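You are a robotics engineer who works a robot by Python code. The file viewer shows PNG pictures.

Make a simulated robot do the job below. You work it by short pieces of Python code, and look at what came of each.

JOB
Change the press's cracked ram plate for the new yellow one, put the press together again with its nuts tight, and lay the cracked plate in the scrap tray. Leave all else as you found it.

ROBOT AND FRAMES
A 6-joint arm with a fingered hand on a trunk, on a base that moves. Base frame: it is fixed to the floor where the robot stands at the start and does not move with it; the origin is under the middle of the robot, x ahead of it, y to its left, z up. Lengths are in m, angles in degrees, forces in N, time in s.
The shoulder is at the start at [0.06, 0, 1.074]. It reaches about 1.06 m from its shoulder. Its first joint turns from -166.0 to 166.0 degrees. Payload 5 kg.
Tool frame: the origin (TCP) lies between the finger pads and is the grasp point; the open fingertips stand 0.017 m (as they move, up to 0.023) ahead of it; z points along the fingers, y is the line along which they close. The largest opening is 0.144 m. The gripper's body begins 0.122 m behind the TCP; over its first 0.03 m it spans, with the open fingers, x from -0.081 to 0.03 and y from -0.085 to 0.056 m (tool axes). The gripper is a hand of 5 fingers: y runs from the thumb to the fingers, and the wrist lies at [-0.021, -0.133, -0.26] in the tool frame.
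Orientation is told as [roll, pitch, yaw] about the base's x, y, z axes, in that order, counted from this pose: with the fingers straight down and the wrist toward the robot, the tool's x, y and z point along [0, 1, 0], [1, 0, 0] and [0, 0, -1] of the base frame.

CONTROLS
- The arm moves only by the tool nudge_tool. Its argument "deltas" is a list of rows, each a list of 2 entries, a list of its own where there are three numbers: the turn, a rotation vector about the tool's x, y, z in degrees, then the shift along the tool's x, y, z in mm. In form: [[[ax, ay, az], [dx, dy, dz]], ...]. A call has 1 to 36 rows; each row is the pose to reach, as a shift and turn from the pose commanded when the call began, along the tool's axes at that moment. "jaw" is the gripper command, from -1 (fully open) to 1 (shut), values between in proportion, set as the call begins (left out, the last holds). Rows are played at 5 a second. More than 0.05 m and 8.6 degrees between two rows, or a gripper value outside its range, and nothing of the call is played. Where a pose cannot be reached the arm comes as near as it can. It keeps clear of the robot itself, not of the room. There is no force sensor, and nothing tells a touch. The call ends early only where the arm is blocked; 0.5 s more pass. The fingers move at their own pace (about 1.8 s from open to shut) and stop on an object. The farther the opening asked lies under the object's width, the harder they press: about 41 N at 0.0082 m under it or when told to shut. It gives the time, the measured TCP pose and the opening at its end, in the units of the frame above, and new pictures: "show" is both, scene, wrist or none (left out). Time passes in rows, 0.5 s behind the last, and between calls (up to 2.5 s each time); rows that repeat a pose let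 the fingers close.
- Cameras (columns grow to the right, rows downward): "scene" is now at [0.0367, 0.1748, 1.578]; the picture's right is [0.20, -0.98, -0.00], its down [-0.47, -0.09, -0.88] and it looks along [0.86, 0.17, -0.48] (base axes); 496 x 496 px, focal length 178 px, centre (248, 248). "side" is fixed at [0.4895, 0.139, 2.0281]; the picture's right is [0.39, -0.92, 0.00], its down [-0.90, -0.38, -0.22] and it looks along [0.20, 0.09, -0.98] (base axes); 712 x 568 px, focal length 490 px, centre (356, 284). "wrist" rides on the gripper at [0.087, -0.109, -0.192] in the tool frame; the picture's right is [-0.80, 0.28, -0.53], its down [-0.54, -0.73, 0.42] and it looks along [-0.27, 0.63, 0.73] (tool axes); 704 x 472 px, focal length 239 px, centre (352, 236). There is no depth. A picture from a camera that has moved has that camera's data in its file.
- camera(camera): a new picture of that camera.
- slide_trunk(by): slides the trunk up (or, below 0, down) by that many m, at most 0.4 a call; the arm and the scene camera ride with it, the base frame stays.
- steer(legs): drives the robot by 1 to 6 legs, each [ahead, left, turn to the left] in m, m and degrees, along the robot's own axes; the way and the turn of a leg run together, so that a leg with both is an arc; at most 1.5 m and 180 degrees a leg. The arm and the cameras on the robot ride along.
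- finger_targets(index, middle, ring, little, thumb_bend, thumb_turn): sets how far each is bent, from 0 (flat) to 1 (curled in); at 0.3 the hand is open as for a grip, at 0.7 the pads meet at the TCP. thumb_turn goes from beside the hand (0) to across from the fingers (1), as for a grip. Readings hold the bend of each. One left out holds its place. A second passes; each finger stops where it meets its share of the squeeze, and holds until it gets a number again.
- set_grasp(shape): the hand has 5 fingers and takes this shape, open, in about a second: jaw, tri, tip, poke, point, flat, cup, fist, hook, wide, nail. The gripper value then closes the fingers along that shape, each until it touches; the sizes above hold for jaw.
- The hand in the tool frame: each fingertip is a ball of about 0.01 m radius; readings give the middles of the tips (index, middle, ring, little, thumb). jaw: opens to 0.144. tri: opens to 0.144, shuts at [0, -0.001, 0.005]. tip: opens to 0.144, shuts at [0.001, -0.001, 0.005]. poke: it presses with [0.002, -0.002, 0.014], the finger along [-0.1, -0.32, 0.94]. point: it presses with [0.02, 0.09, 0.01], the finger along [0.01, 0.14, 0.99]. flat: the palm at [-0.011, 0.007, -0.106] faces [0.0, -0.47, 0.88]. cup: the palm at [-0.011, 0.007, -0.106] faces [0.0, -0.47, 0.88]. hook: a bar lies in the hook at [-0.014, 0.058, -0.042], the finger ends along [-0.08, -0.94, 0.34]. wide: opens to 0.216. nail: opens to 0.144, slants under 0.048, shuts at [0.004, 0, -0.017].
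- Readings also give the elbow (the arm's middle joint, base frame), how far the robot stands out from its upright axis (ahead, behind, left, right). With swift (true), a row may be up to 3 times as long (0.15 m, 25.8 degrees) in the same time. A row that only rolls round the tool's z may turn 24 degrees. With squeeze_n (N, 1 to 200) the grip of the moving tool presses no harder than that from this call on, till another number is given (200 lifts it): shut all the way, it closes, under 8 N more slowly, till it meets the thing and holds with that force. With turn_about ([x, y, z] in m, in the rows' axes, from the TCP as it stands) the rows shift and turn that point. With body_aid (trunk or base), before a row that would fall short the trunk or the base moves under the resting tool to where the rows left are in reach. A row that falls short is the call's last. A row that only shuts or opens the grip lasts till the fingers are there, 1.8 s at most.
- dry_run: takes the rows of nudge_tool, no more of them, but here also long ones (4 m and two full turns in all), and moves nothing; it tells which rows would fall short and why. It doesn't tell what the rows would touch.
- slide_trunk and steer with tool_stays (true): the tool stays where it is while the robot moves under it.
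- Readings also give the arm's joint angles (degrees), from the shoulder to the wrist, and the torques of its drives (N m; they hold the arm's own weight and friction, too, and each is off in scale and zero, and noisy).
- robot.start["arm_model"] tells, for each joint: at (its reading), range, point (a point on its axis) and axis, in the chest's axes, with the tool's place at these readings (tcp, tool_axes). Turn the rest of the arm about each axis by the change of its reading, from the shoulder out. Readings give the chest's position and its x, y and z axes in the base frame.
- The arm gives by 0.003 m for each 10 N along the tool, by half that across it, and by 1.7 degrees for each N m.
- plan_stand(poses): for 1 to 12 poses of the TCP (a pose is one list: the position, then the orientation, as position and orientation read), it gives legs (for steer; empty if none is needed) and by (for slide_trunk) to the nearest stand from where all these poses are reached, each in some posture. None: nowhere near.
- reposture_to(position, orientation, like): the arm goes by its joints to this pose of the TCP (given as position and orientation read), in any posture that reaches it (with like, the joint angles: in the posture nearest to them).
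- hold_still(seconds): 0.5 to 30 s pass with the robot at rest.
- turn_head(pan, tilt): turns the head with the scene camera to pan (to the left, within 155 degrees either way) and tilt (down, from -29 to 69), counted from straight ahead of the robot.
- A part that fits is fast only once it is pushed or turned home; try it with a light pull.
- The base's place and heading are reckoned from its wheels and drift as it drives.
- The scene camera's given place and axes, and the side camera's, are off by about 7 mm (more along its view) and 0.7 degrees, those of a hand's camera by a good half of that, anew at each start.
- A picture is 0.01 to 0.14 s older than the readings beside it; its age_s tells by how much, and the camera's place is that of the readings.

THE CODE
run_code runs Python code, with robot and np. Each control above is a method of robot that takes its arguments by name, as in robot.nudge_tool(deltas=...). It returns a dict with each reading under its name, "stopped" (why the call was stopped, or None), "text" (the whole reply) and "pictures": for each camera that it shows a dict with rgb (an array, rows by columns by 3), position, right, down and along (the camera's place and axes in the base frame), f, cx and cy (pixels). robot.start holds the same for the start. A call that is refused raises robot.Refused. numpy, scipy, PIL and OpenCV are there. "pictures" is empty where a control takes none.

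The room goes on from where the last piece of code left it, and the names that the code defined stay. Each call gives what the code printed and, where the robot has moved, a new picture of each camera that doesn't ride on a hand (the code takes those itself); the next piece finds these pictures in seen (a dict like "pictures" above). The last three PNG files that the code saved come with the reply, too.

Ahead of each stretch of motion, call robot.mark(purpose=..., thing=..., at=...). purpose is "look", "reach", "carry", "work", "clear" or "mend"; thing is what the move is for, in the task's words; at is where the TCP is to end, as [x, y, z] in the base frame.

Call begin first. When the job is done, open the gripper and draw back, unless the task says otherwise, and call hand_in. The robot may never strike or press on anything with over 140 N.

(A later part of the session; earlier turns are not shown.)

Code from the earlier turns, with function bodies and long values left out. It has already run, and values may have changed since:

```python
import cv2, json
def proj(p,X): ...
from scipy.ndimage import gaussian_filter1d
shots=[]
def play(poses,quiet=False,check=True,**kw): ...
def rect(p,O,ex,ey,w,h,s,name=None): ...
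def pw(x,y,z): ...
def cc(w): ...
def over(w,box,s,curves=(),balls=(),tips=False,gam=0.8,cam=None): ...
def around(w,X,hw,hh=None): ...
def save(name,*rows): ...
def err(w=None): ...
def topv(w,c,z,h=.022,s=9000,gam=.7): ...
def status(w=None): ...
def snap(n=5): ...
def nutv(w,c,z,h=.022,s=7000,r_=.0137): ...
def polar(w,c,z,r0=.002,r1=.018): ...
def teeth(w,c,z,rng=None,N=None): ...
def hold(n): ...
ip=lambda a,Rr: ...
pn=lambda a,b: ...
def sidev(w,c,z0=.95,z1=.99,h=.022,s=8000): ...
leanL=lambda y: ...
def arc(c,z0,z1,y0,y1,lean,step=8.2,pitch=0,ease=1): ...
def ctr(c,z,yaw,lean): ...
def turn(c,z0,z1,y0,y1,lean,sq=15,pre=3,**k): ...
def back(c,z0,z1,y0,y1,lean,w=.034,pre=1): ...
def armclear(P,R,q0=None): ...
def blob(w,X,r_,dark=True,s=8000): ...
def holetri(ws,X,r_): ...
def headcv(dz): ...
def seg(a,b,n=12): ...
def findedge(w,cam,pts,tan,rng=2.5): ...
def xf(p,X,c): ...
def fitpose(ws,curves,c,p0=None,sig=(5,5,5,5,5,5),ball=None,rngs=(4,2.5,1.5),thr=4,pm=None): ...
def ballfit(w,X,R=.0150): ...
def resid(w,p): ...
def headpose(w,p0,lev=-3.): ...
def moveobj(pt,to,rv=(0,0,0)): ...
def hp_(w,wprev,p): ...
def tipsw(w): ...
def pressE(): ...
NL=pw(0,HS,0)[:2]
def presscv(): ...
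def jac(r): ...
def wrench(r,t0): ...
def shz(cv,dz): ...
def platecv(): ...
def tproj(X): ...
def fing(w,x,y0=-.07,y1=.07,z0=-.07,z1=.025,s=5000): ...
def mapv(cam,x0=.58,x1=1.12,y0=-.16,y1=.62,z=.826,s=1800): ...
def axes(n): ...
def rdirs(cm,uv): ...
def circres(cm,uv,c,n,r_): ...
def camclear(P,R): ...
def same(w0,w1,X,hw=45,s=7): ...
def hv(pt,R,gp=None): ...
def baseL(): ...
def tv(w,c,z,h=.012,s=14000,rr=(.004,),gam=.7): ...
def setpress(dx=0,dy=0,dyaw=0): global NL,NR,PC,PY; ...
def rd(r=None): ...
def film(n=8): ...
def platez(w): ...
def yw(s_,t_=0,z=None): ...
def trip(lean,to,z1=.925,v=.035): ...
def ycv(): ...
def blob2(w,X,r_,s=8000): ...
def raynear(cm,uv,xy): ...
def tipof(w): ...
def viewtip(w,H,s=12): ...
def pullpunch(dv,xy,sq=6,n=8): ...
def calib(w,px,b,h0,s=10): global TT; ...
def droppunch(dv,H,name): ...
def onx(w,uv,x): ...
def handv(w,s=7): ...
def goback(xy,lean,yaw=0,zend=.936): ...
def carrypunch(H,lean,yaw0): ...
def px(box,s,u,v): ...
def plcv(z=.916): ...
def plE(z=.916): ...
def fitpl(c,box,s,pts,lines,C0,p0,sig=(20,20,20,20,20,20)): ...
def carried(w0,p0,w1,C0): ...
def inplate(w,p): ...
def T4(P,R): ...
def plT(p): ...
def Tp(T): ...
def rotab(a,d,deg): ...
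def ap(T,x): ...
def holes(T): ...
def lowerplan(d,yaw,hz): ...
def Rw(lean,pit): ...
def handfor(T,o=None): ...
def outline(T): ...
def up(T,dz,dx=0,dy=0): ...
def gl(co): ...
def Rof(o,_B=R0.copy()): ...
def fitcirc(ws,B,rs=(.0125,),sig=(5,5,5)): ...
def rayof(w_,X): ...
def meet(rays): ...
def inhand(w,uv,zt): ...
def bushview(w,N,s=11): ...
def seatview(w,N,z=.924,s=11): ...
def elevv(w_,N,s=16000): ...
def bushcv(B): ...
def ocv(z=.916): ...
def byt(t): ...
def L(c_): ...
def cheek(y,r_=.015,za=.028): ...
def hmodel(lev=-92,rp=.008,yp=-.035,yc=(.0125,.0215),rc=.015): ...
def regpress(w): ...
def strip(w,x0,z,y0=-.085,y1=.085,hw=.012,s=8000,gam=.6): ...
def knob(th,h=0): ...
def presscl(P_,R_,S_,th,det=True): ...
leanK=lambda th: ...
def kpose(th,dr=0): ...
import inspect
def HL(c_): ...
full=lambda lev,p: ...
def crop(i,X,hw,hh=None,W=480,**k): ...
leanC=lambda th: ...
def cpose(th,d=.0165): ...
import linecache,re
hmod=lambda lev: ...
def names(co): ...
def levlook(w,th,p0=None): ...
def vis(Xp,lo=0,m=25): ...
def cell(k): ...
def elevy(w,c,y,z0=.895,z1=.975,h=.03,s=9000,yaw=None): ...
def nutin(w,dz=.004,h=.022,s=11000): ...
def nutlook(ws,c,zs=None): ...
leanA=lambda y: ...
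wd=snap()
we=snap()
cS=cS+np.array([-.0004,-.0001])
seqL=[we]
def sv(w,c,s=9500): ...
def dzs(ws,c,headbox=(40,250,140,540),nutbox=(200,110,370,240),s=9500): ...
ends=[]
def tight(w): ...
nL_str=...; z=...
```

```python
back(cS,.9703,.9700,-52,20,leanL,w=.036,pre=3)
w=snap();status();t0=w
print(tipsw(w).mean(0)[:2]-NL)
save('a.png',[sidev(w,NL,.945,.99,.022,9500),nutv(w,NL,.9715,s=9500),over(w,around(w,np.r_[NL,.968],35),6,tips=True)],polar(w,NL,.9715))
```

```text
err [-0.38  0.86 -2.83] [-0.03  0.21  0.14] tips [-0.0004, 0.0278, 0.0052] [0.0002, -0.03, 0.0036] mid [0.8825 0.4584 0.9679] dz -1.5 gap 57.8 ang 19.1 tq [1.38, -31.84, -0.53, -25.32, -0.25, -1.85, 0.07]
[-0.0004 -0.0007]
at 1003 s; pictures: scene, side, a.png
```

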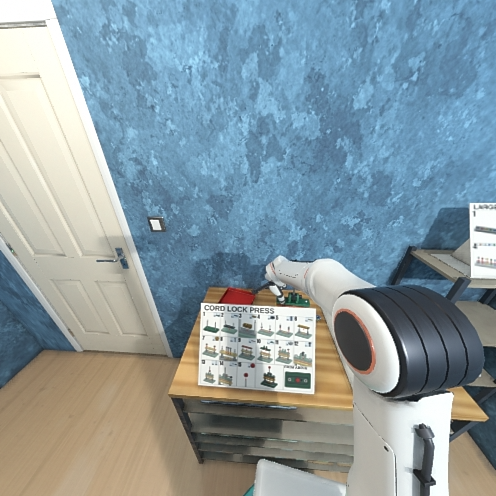

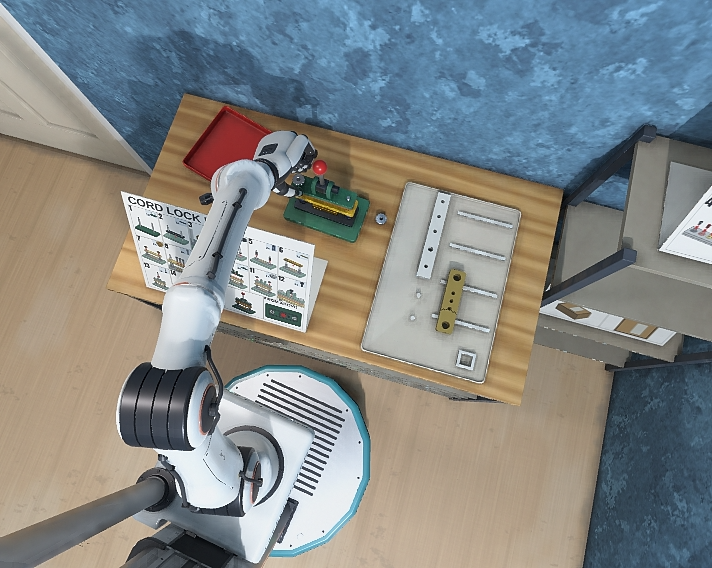

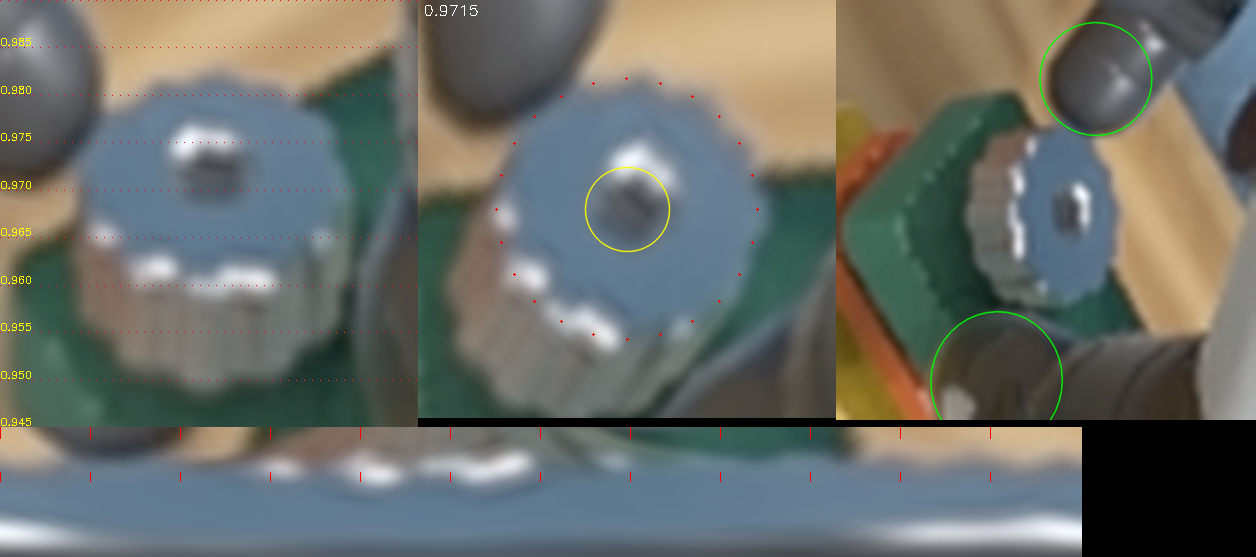

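```python
cT=cS+np.array([.0006,.0003])
turn(cT,.9697,.9696,20,9,leanL,sq=21,pre=5);t1=snap();status()
play(arc(cT,.9696,.9696,9,-3,leanL),quiet=True,check=False);t2=snap();status()
for x_ in (t0,t1,t2): print(teeth(x_,NL+[.0003,-.0005],.9715,N=12))
save('a.png',[nutv(x_,NL,.9715,s=9500) for x_ in (t0,t1,t2)],*[polar(x_,NL+[.0003,-.0005],.9715) for x_ in (t0,t1,t2)])
```

```text
err [ 0.1   0.55 -2.55] [0.13 0.11 0.31] tips [0.0009, 0.0212, 0.0046] [-0.0022, -0.0216, 0.0046] mid [0.8845 0.4582 0.9678] dz -1.2 gap 42.9 ang 13.2 tq [0.71, -33.36, -0.46, -23.45, -0.83, -0.9, 0.11]
err [-0.37  0.46 -2.87] [ 0.14 -0.23  0.06] tips [0.0019, 0.021, 0.0047] [-0.0024, -0.0218, 0.0027] mid [0.8837 0.4588 0.9682] dz -3.4 gap 43.1 ang 1.2 tq [1.16, -35.44, -0.52, -21.88, -1.37, -0.06, 0.05]
[(12, np.float64(0.3), np.float64(-0.8), np.float64(13.8), 250, 168)]
[(12, np.float64(0.29), np.float64(-5.1), np.float64(13.5), 157, 194)]
[(12, np.float64(0.2), np.float64(-1.1), np.float64(13.5), 152, 183)]
at 1007 s; pictures: scene, side, a.png
```

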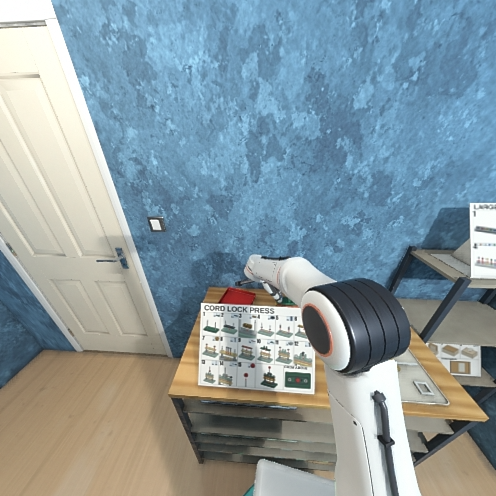

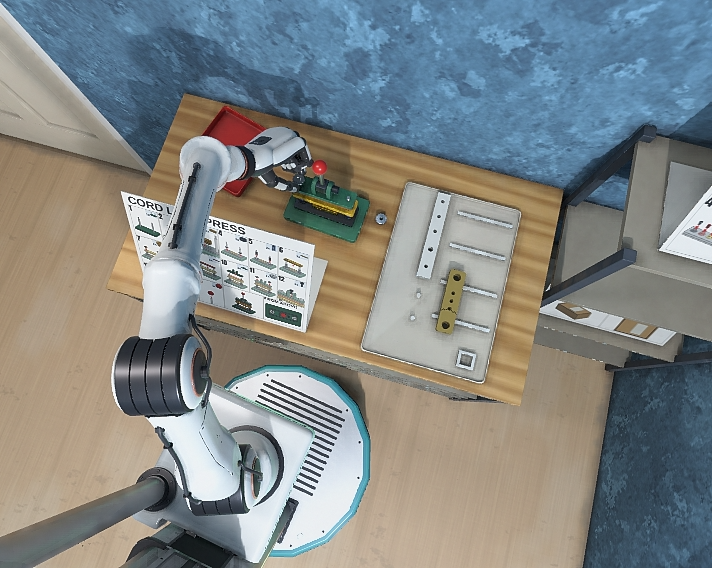

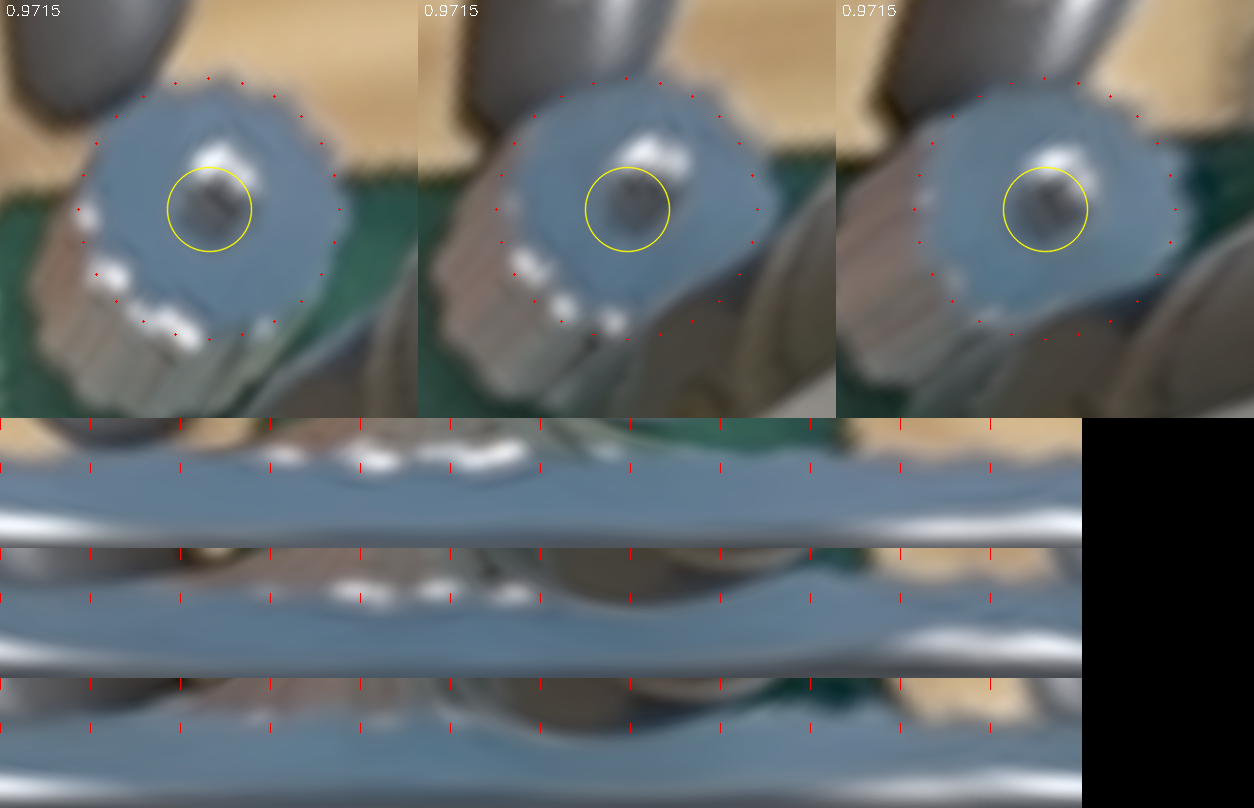

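```python
def rim(w,c,z,r0=.0105,r1=.0170):
    a=np.radians(np.arange(0,360,1.));r_=np.linspace(r0,r1,66)
    Xq=np.stack([c[0]+r_[:,None]*np.cos(a),c[1]+r_[:,None]*np.sin(a),np.full((66,len(a)),z)],-1)
    uv=proj(cc(w),Xq).astype(np.float32);im=cv2.remap(w['rgb'].astype(np.float32),uv[...,0],uv[...,1],cv2.INTER_CUBIC)
    f_=(im[...,2]-im[...,0])/(im[...,2]+im[...,0]+10)
    return f_
f0=rim(shots[234],[.9603,.5497],.838).mean(0);F=np.abs(np.fft.rfft(f0-f0.mean()));print('teeth',np.argsort(-F[6:25])[:3]+6)
ims=[]
for x_ in (t0,t1,t2):
    im=topv(x_,NL,.9715,.02,15000,1.).astype(np.float32);f_=(im[...,2]-im[...,0])/(im[...,2]+im[...,0]+10)
    ims.append(np.repeat((np.clip((f_+.2)/.45,0,1)*255).astype(np.uint8)[...,None],3,2))
save('a.png',ims,[topv(x_,NL,.9715,.02,15000,.8) for x_ in (t0,t1,t2)])
```

```text
teeth [12 10 13]
at 1007 s; pictures: a.png
```

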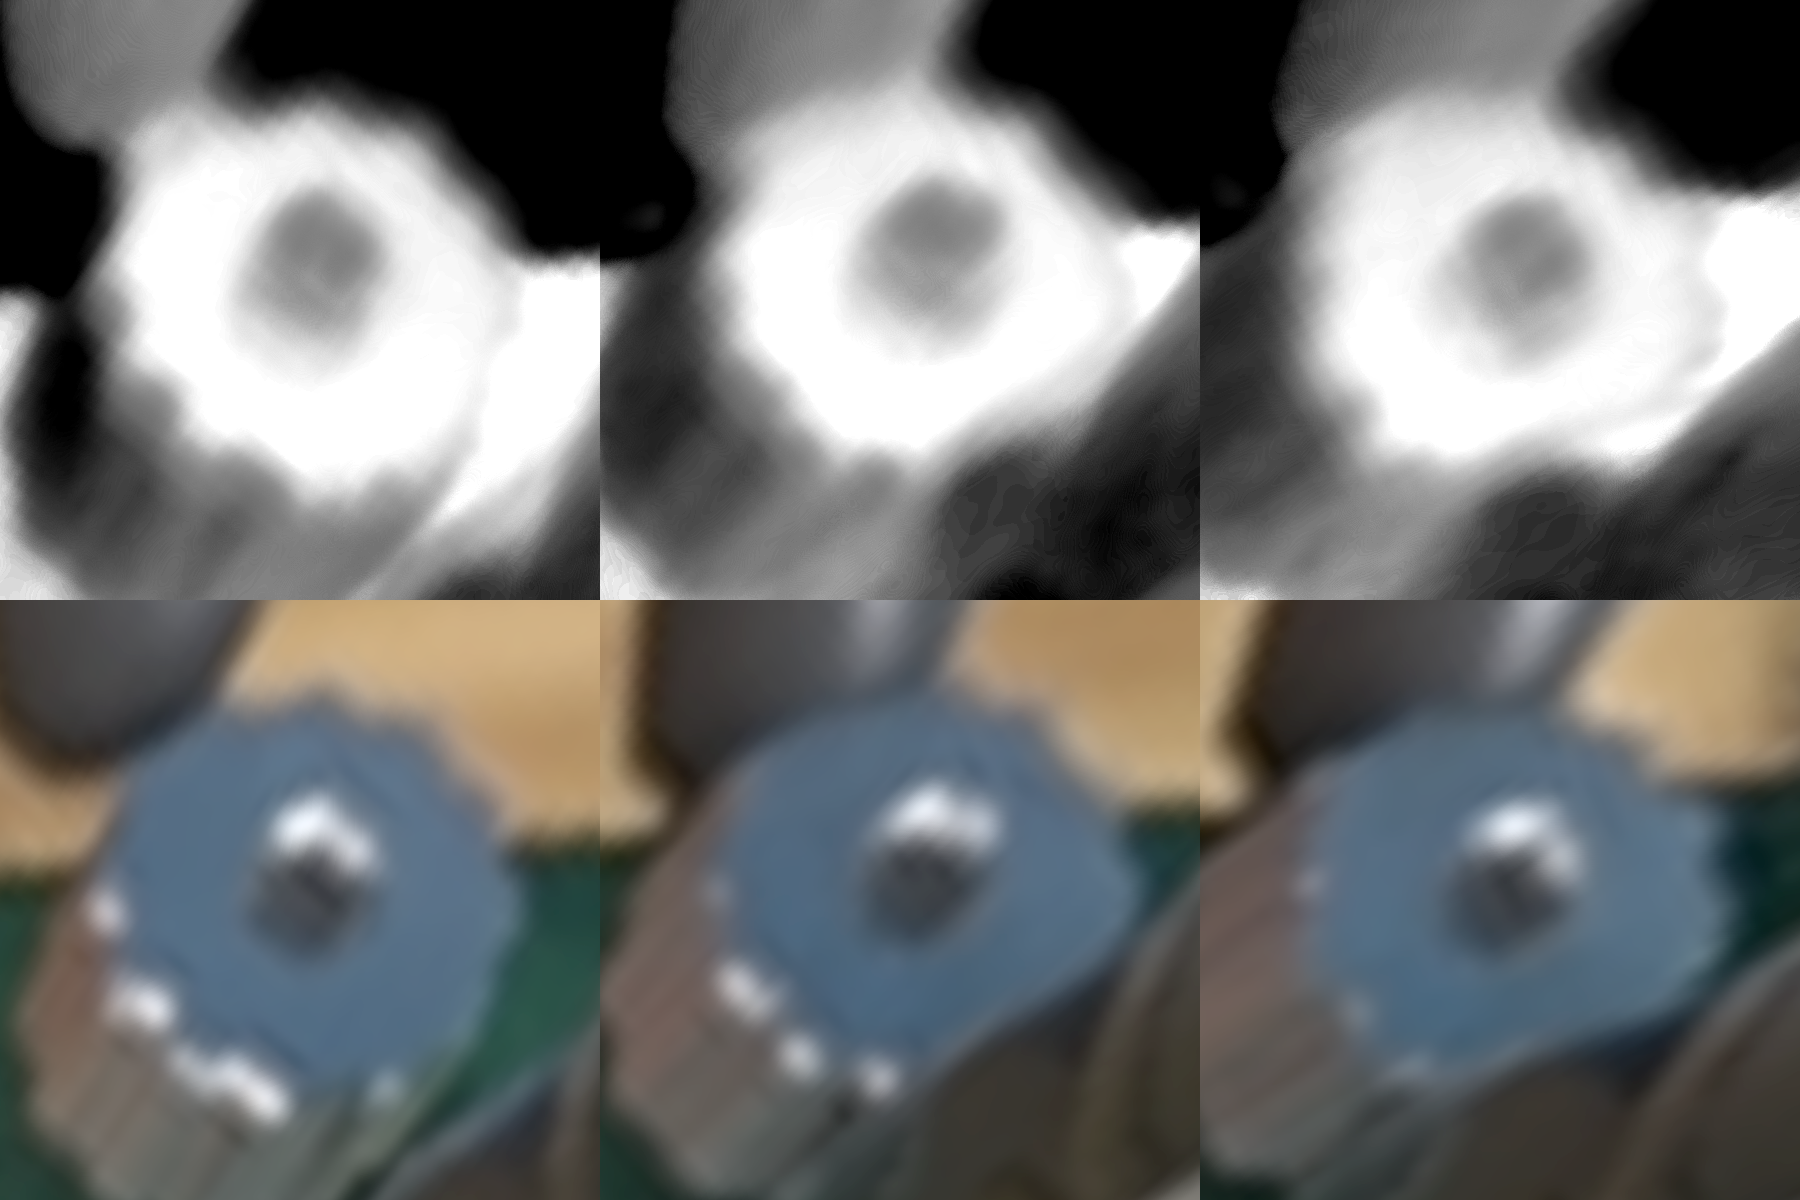

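```python
for i in list(range(4,14))+list(range(43,48))+list(range(len(shots)-7,len(shots))):
    r_q=shots[i]['r'];t=np.array(r_q['fingertips'])
    print(i,r_q['clock'],r_q['orientation'],'tipx %.1f %.1f gap %.1f'%(t[0,0]*1000,t[4,0]*1000,np.linalg.norm(t[0]-t[4])*1000),r_q['joint torques'][4:],np.round(err(shots[i])[1],2) if i>200 else '')
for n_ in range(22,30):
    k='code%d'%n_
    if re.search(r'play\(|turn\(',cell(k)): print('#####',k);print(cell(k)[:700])
```

```text
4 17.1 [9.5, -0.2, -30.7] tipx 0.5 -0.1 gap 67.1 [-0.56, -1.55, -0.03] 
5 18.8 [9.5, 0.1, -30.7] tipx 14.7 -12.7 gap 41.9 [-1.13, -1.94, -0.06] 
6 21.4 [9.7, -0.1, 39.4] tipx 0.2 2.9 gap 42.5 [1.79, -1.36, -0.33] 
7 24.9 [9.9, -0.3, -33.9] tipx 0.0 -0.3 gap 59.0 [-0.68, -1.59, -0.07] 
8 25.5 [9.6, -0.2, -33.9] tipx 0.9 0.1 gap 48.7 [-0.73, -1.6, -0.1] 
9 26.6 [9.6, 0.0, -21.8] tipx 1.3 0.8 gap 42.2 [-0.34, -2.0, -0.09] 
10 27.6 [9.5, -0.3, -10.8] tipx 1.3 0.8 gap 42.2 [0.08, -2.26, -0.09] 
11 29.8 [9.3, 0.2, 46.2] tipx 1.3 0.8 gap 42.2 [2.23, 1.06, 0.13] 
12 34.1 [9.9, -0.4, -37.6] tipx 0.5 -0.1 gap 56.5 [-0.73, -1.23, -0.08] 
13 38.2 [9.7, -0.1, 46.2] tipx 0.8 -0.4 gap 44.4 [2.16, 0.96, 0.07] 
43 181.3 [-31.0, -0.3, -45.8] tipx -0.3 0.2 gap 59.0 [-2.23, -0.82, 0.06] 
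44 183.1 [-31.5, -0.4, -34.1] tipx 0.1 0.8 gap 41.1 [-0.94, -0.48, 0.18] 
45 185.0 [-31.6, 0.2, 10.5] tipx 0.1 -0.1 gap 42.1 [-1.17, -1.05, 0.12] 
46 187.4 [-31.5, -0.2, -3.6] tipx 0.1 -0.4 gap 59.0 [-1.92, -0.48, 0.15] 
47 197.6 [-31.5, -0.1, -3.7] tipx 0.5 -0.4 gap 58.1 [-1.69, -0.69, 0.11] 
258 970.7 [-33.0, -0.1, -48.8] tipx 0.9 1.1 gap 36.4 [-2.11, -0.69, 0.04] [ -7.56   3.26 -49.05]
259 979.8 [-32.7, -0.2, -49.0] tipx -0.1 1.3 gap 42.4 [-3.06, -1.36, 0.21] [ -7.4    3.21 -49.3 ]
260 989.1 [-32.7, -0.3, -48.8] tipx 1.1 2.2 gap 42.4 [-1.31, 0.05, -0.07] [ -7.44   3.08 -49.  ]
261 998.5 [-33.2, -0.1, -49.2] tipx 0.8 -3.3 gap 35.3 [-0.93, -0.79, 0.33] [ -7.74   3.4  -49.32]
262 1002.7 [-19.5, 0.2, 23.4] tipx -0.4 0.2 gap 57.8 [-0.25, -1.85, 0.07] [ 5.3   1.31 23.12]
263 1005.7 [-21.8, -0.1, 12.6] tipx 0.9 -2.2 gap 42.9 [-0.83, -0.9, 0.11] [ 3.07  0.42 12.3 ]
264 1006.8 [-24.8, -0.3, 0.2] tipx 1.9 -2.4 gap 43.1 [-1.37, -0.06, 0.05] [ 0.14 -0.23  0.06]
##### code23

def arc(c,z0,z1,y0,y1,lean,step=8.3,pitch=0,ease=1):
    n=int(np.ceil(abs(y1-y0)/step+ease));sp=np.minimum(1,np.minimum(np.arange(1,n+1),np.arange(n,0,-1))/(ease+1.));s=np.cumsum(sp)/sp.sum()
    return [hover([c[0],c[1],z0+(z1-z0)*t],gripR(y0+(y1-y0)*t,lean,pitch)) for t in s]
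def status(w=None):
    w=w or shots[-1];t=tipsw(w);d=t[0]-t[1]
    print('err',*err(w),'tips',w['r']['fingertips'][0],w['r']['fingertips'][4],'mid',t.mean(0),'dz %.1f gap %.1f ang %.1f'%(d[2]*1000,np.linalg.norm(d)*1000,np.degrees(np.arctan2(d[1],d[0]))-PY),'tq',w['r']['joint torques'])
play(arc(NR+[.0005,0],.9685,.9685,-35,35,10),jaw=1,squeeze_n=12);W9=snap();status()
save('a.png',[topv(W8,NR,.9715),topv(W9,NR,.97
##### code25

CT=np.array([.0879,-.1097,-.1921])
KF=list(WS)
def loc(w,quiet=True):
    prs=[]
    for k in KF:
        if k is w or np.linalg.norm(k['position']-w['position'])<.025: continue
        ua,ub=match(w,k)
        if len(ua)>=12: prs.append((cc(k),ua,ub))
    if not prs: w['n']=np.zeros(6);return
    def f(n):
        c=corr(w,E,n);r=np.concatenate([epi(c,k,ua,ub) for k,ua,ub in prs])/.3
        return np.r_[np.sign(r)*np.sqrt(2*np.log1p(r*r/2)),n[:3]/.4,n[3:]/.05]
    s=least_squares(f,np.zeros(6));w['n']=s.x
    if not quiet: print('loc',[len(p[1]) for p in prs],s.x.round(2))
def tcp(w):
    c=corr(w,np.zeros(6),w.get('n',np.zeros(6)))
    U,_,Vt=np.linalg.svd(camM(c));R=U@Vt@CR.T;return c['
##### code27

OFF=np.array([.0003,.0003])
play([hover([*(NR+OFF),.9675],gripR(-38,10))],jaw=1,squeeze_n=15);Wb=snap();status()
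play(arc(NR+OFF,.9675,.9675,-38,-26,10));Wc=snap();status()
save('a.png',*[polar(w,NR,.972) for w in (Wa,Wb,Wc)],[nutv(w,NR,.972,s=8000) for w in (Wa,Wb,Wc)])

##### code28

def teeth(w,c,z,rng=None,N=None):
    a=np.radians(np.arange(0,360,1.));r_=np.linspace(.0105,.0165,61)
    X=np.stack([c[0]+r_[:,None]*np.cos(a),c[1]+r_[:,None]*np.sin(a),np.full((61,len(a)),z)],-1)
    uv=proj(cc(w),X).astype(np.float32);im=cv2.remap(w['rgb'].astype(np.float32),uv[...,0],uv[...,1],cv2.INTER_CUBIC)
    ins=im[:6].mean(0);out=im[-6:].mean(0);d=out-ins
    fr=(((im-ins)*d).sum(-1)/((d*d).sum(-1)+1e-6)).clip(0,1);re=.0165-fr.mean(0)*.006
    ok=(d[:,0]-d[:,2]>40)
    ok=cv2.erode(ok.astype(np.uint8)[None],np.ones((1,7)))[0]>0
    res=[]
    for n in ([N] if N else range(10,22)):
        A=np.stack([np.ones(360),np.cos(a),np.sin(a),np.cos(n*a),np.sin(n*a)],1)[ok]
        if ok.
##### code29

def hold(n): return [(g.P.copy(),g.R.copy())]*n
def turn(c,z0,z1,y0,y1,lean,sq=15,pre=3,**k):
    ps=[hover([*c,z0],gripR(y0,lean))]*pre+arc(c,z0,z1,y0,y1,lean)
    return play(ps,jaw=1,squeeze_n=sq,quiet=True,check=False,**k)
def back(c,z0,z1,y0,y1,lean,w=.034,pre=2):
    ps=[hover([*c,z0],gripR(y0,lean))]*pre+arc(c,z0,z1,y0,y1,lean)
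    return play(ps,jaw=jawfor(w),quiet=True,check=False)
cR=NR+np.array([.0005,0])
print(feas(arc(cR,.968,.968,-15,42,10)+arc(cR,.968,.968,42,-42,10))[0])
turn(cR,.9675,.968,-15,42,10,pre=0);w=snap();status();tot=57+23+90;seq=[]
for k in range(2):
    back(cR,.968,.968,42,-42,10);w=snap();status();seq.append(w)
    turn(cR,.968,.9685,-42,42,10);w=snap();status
at 1007 s; pictures: none, as the robot has not moved
```

```python
turn(cT,.9696,.9695,-3,-20,leanL,sq=25,pre=1);t3=snap();status()
for x_ in (t0,t1,t2,t3): print(teeth(x_,NL+[.0003,-.0005],.9715,N=12))
save('a.png',[topv(x_,NL,.9715,.02,13000,.8) for x_ in (t0,t2,t3)],[sidev(x_,NL,.945,.99,.022,11000) for x_ in (t0,t2,t3)])
```

```text
err [ 0.12 -0.6  -2.76] [ 0.14 -0.29  0.63] tips [0.0009, 0.0212, 0.0051] [-0.0026, -0.0215, 0.0042] mid [0.8841 0.4568 0.9677] dz -2.3 gap 42.9 ang -15.8 tq [0.71, -38.67, -1.0, -21.18, -1.41, 0.48, 0.11]
[(12, np.float64(0.3), np.float64(-0.8), np.float64(13.8), 250, 168)]
[(12, np.float64(0.29), np.float64(-5.1), np.float64(13.5), 157, 194)]
[(12, np.float64(0.2), np.float64(-1.1), np.float64(13.5), 152, 183)]
None
at 1008 s; pictures: scene, side, a.png
```

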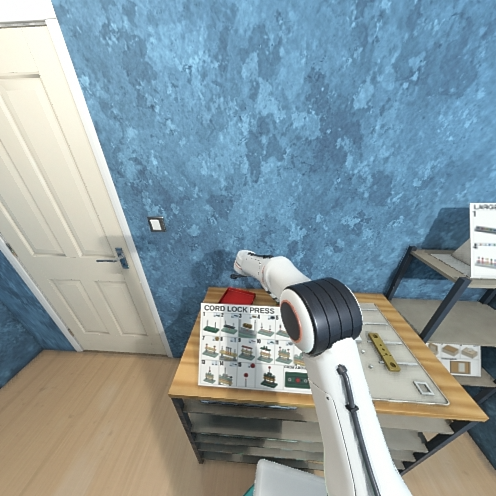

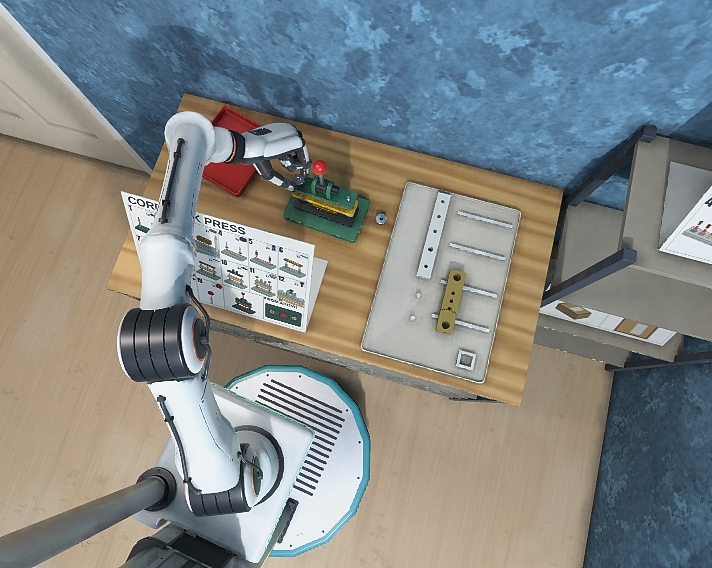

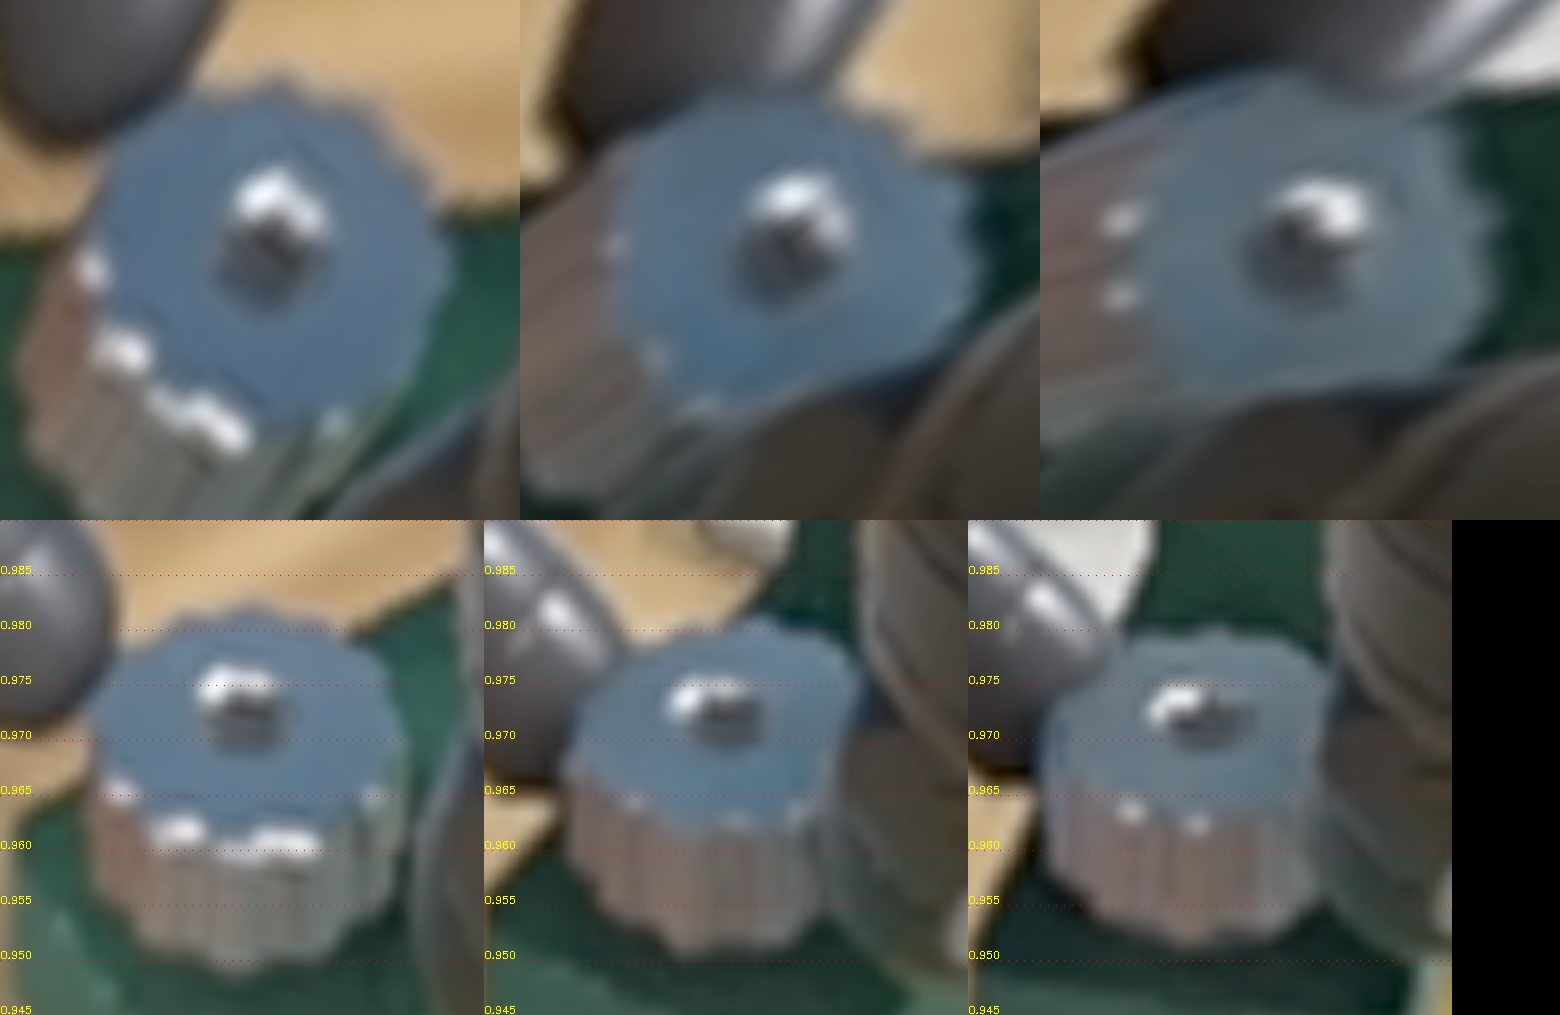

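```python
def phase(w,c,z,zb=.0115,show=False):
    cm=cc(w);d=np.array(c)-cm['position'][:2];a0=np.degrees(np.arctan2(d[1],d[0]))
    im0=w['rgb'].astype(np.float32);out=[];ims=[]
    for zz,ac,hw in ((z,a0,75),(z-zb,a0+180,60),(z,a0+180,65)):
        ad=np.arange(ac-hw,ac+hw,1.);a=np.radians(ad);r_=np.linspace(.0095,.018,86)
        Xq=np.stack([c[0]+r_[:,None]*np.cos(a),c[1]+r_[:,None]*np.sin(a),np.full((86,len(a)),zz)],-1)
        uv=proj(cm,Xq).astype(np.float32);im=cv2.remap(im0,uv[...,0],uv[...,1],cv2.INTER_CUBIC)
        gr=np.linalg.norm(gaussian_filter1d(im,3,axis=0,order=1),axis=-1)[8:-8]**3;re=(gr*r_[8:-8,None]).sum(0)/gr.sum(0)
        e_=re-gaussian_filter1d(re,12,mode='nearest');e_=np.clip(e_,-.0007,.0007)*np.hanning(len(e_))**.3
        cq=(e_*np.exp(12j*a)).mean()*2;out.append((round(abs(cq)*1000,2),round(float(np.degrees(np.angle(cq))/12),1)))
        v=((im.clip(0,255)/255)**.7*255).astype(np.uint8)[::-1];v=cv2.resize(v,None,fx=4,fy=1.5,interpolation=cv2.INTER_CUBIC)
        for t_ in range(-720,720,30):
            u=int((t_-ad[0])*4)
            if 0<=u<v.shape[1]: v[:25,u]=(255,0,0);v[-25:,u]=(255,0,0)
        ims.append(v)
    return (out,ims) if show else out
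rows=[]
for x_ in (ends[-1],t0,t1,t2,t3):
    o,ims=phase(x_,NL+[.0003,-.0005],.9716,show=True);print(o);rows.append(ims)
save('a.png',*rows)
```

```text
[(np.float64(0.37), -0.1), (np.float64(0.36), -7.1), (np.float64(0.18), -6.1)]
[(np.float64(0.24), -6.6), (np.float64(0.22), -4.9), (np.float64(0.2), -5.8)]
[(np.float64(0.13), -3.4), (np.float64(0.02), 7.2), (np.float64(0.08), -0.7)]
[(np.float64(0.27), -5.7), (np.float64(0.18), -11.4), (np.float64(0.08), -11.2)]
[(np.float64(0.12), 13.9), (np.float64(0.26), 8.8), (np.float64(0.26), -12.7)]
at 1008 s; pictures: a.png
```

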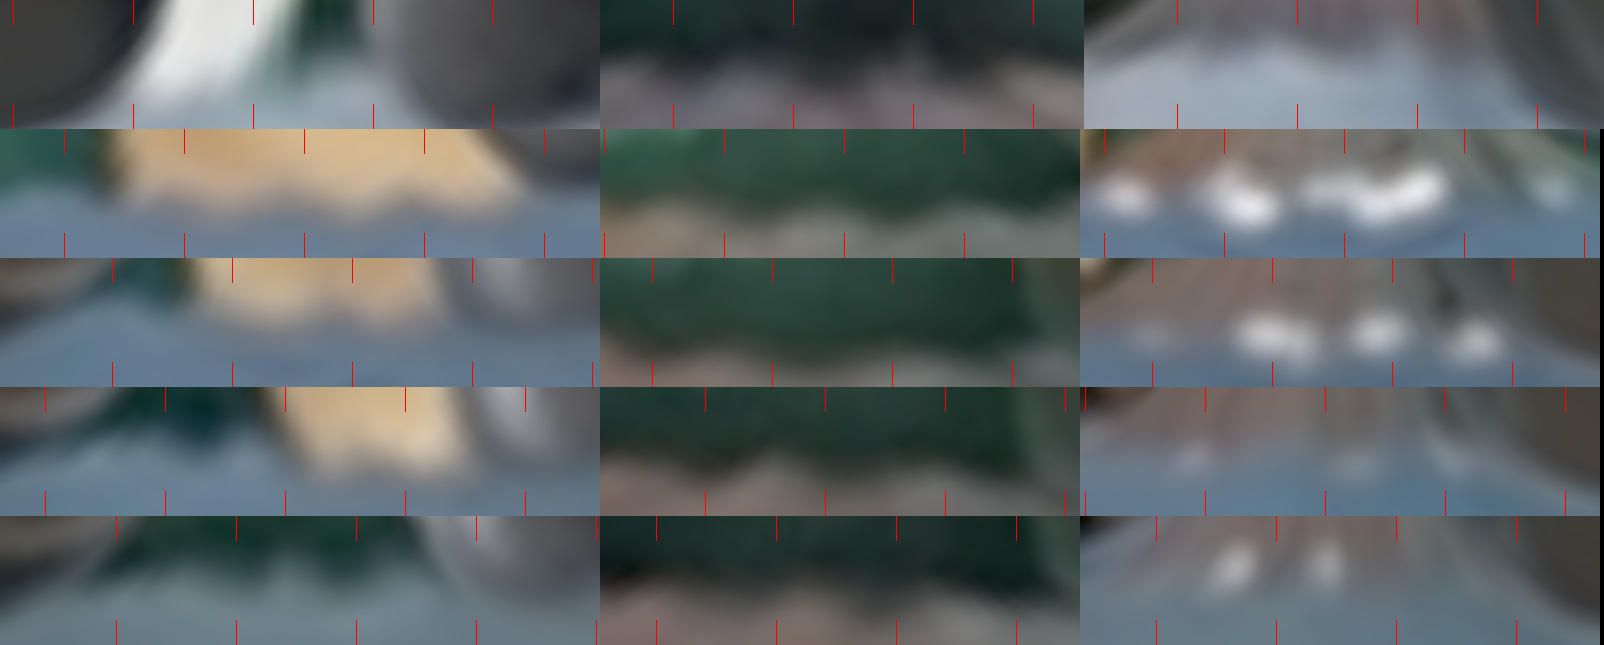

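```python
cvq=hmod(0)[:1]+hmod(0)[8:9]+[baseL] if False else None
ims=[]
for x_ in (we,t0,t2,t3):
    b=around(x_,pw(0,.04,.92),95,85);ims.append(over(x_,b,4.6,hmod(0)[:1]+hmod(0)[8:9]+(baseL() if len(inspect.signature(baseL).parameters)==0 else [])))
save('a.png',ims[:2],ims[2:])
```

```text
at 1008 s; pictures: a.png
```

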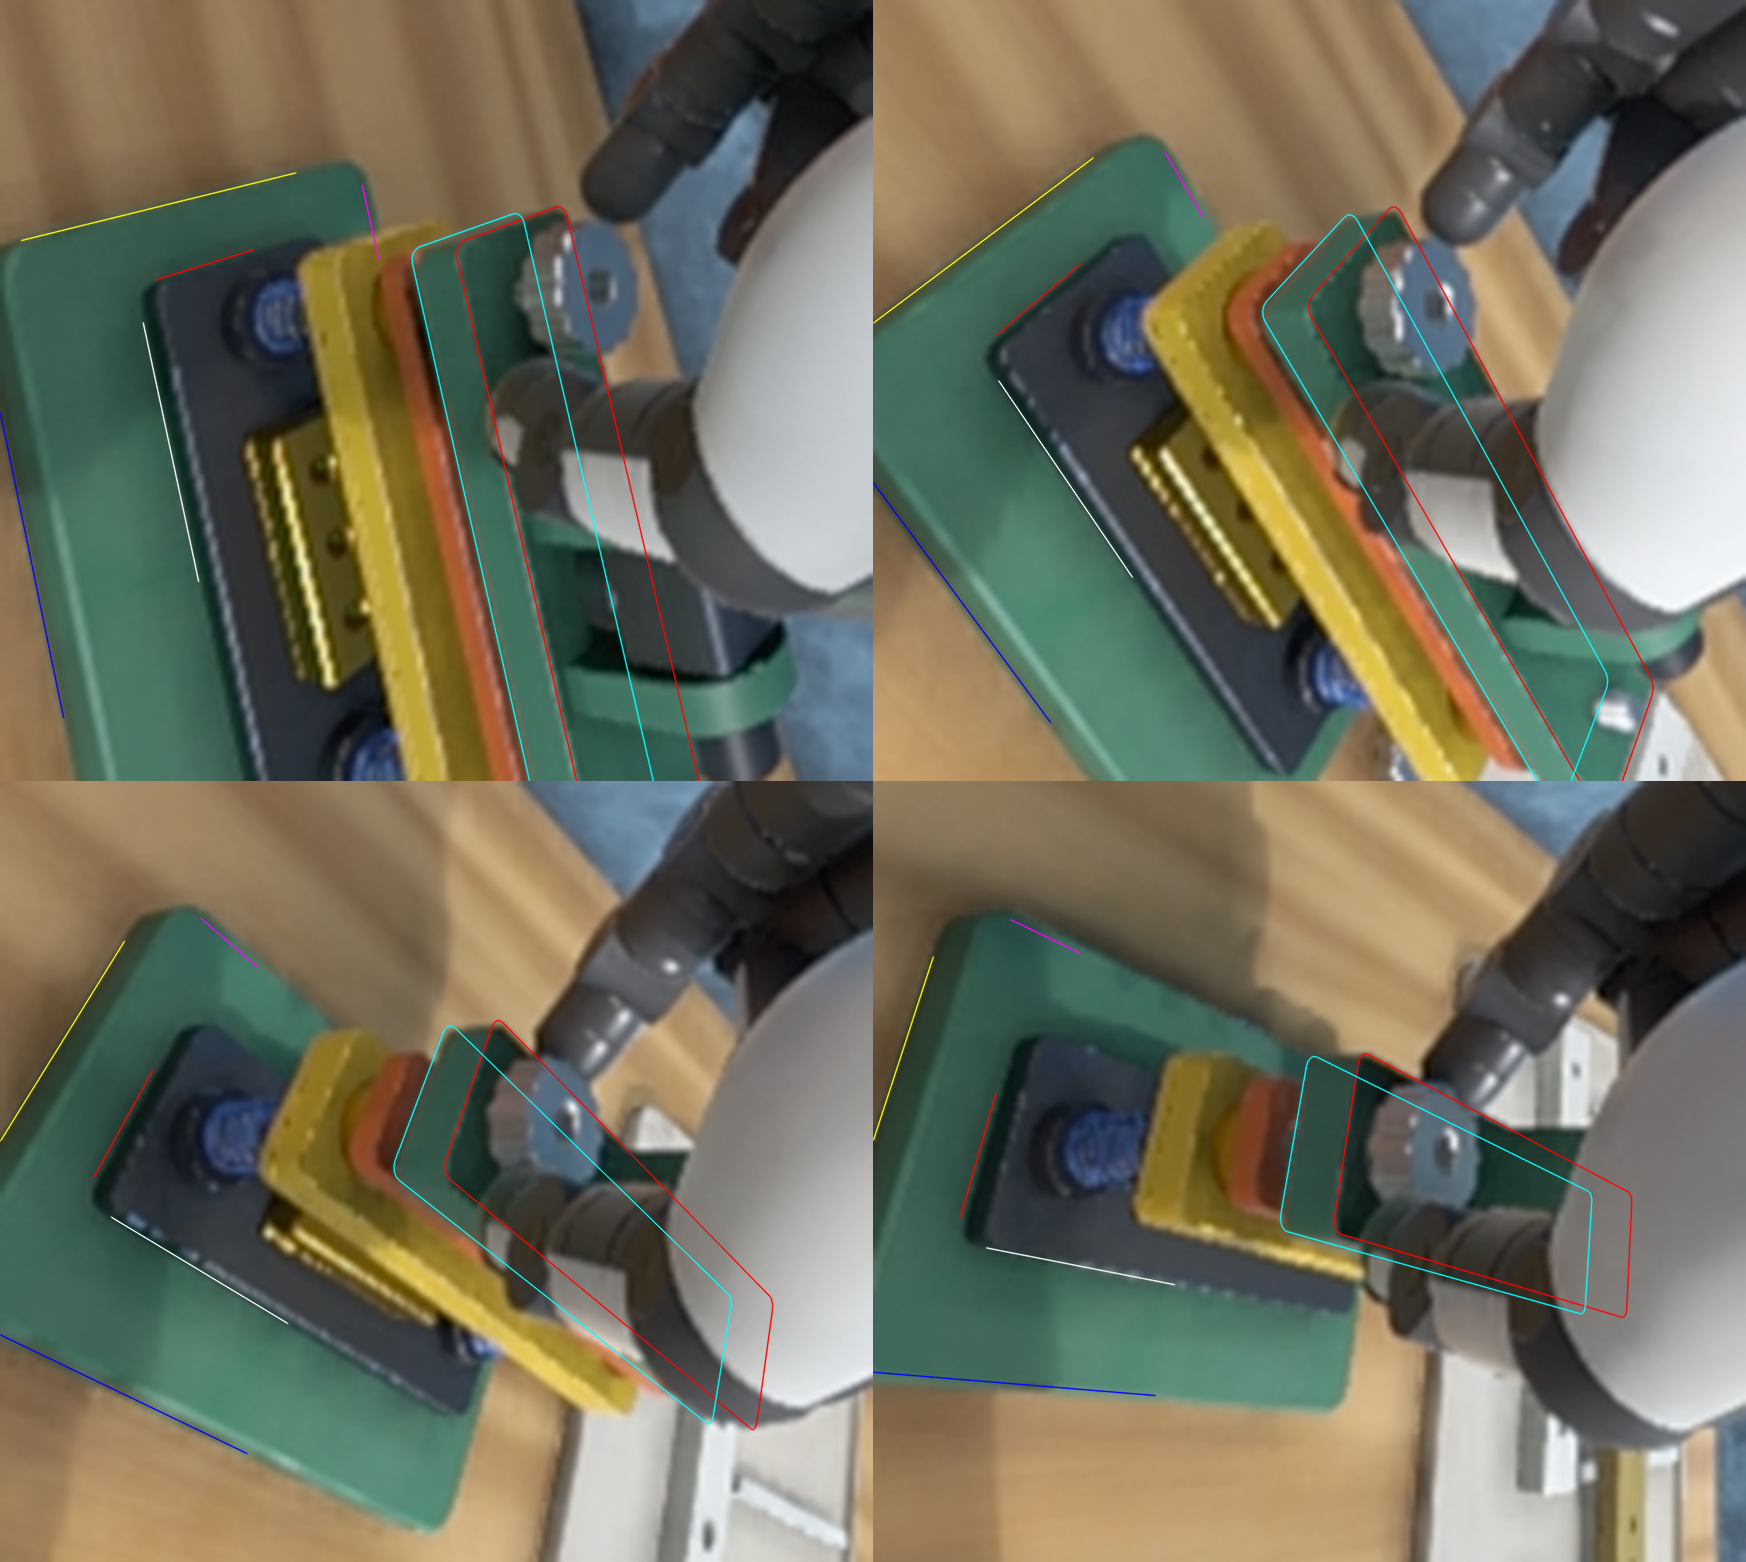

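```python
cT2=cT+np.array([-.0004,.0005])
play(arc(cT2,.9695,.9695,-20,-33,leanL),quiet=True,check=False);t4=snap();status()
play(arc(cT2,.9695,.9695,-33,-46,leanL),quiet=True,check=False);t5=snap();status()
rows=[]
for x_ in (ends[-1],t3,t4,t5):
    o,ims=phase(x_,NL+[.0003,-.0005],.9716,show=True);print(o);rows.append(ims)
save('a.png',*rows,[topv(x_,NL,.9715,.02,10000,.8) for x_ in (ends[-1],t3,t4,t5)])
```

```text
err [ 0.52 -3.4  -0.17] [ 0.16 -0.05 -0.17] tips [0.0021, 0.0168, 0.0042] [-0.0053, -0.0088, -0.0001] mid [0.8878 0.453  0.9729] dz -7.5 gap 27.0 ang -23.9 tq [-3.67, -36.02, -0.82, -19.37, 0.1, 0.03, 0.32]
err [ 1.39 -4.08 -0.84] [-0.08 -0.09 -0.09] tips [0.0024, 0.0136, 0.0036] [-0.007, -0.0091, -0.0004] mid [0.8866 0.4526 0.973 ] dz -8.4 gap 24.9 ang -31.8 tq [-5.39, -42.13, -0.28, -19.14, 0.39, 0.96, 0.19]
[(np.float64(0.37), -0.1), (np.float64(0.36), -7.1), (np.float64(0.18), -6.1)]
[(np.float64(0.12), 13.9), (np.float64(0.26), 8.8), (np.float64(0.26), -12.7)]
[(np.float64(0.26), 3.4), (np.float64(0.23), 11.6), (np.float64(0.14), 3.8)]
[(np.float64(0.04), 10.6), (np.float64(0.3), 9.4), (np.float64(0.14), 14.0)]
at 1010 s; pictures: scene, side, a.png
```

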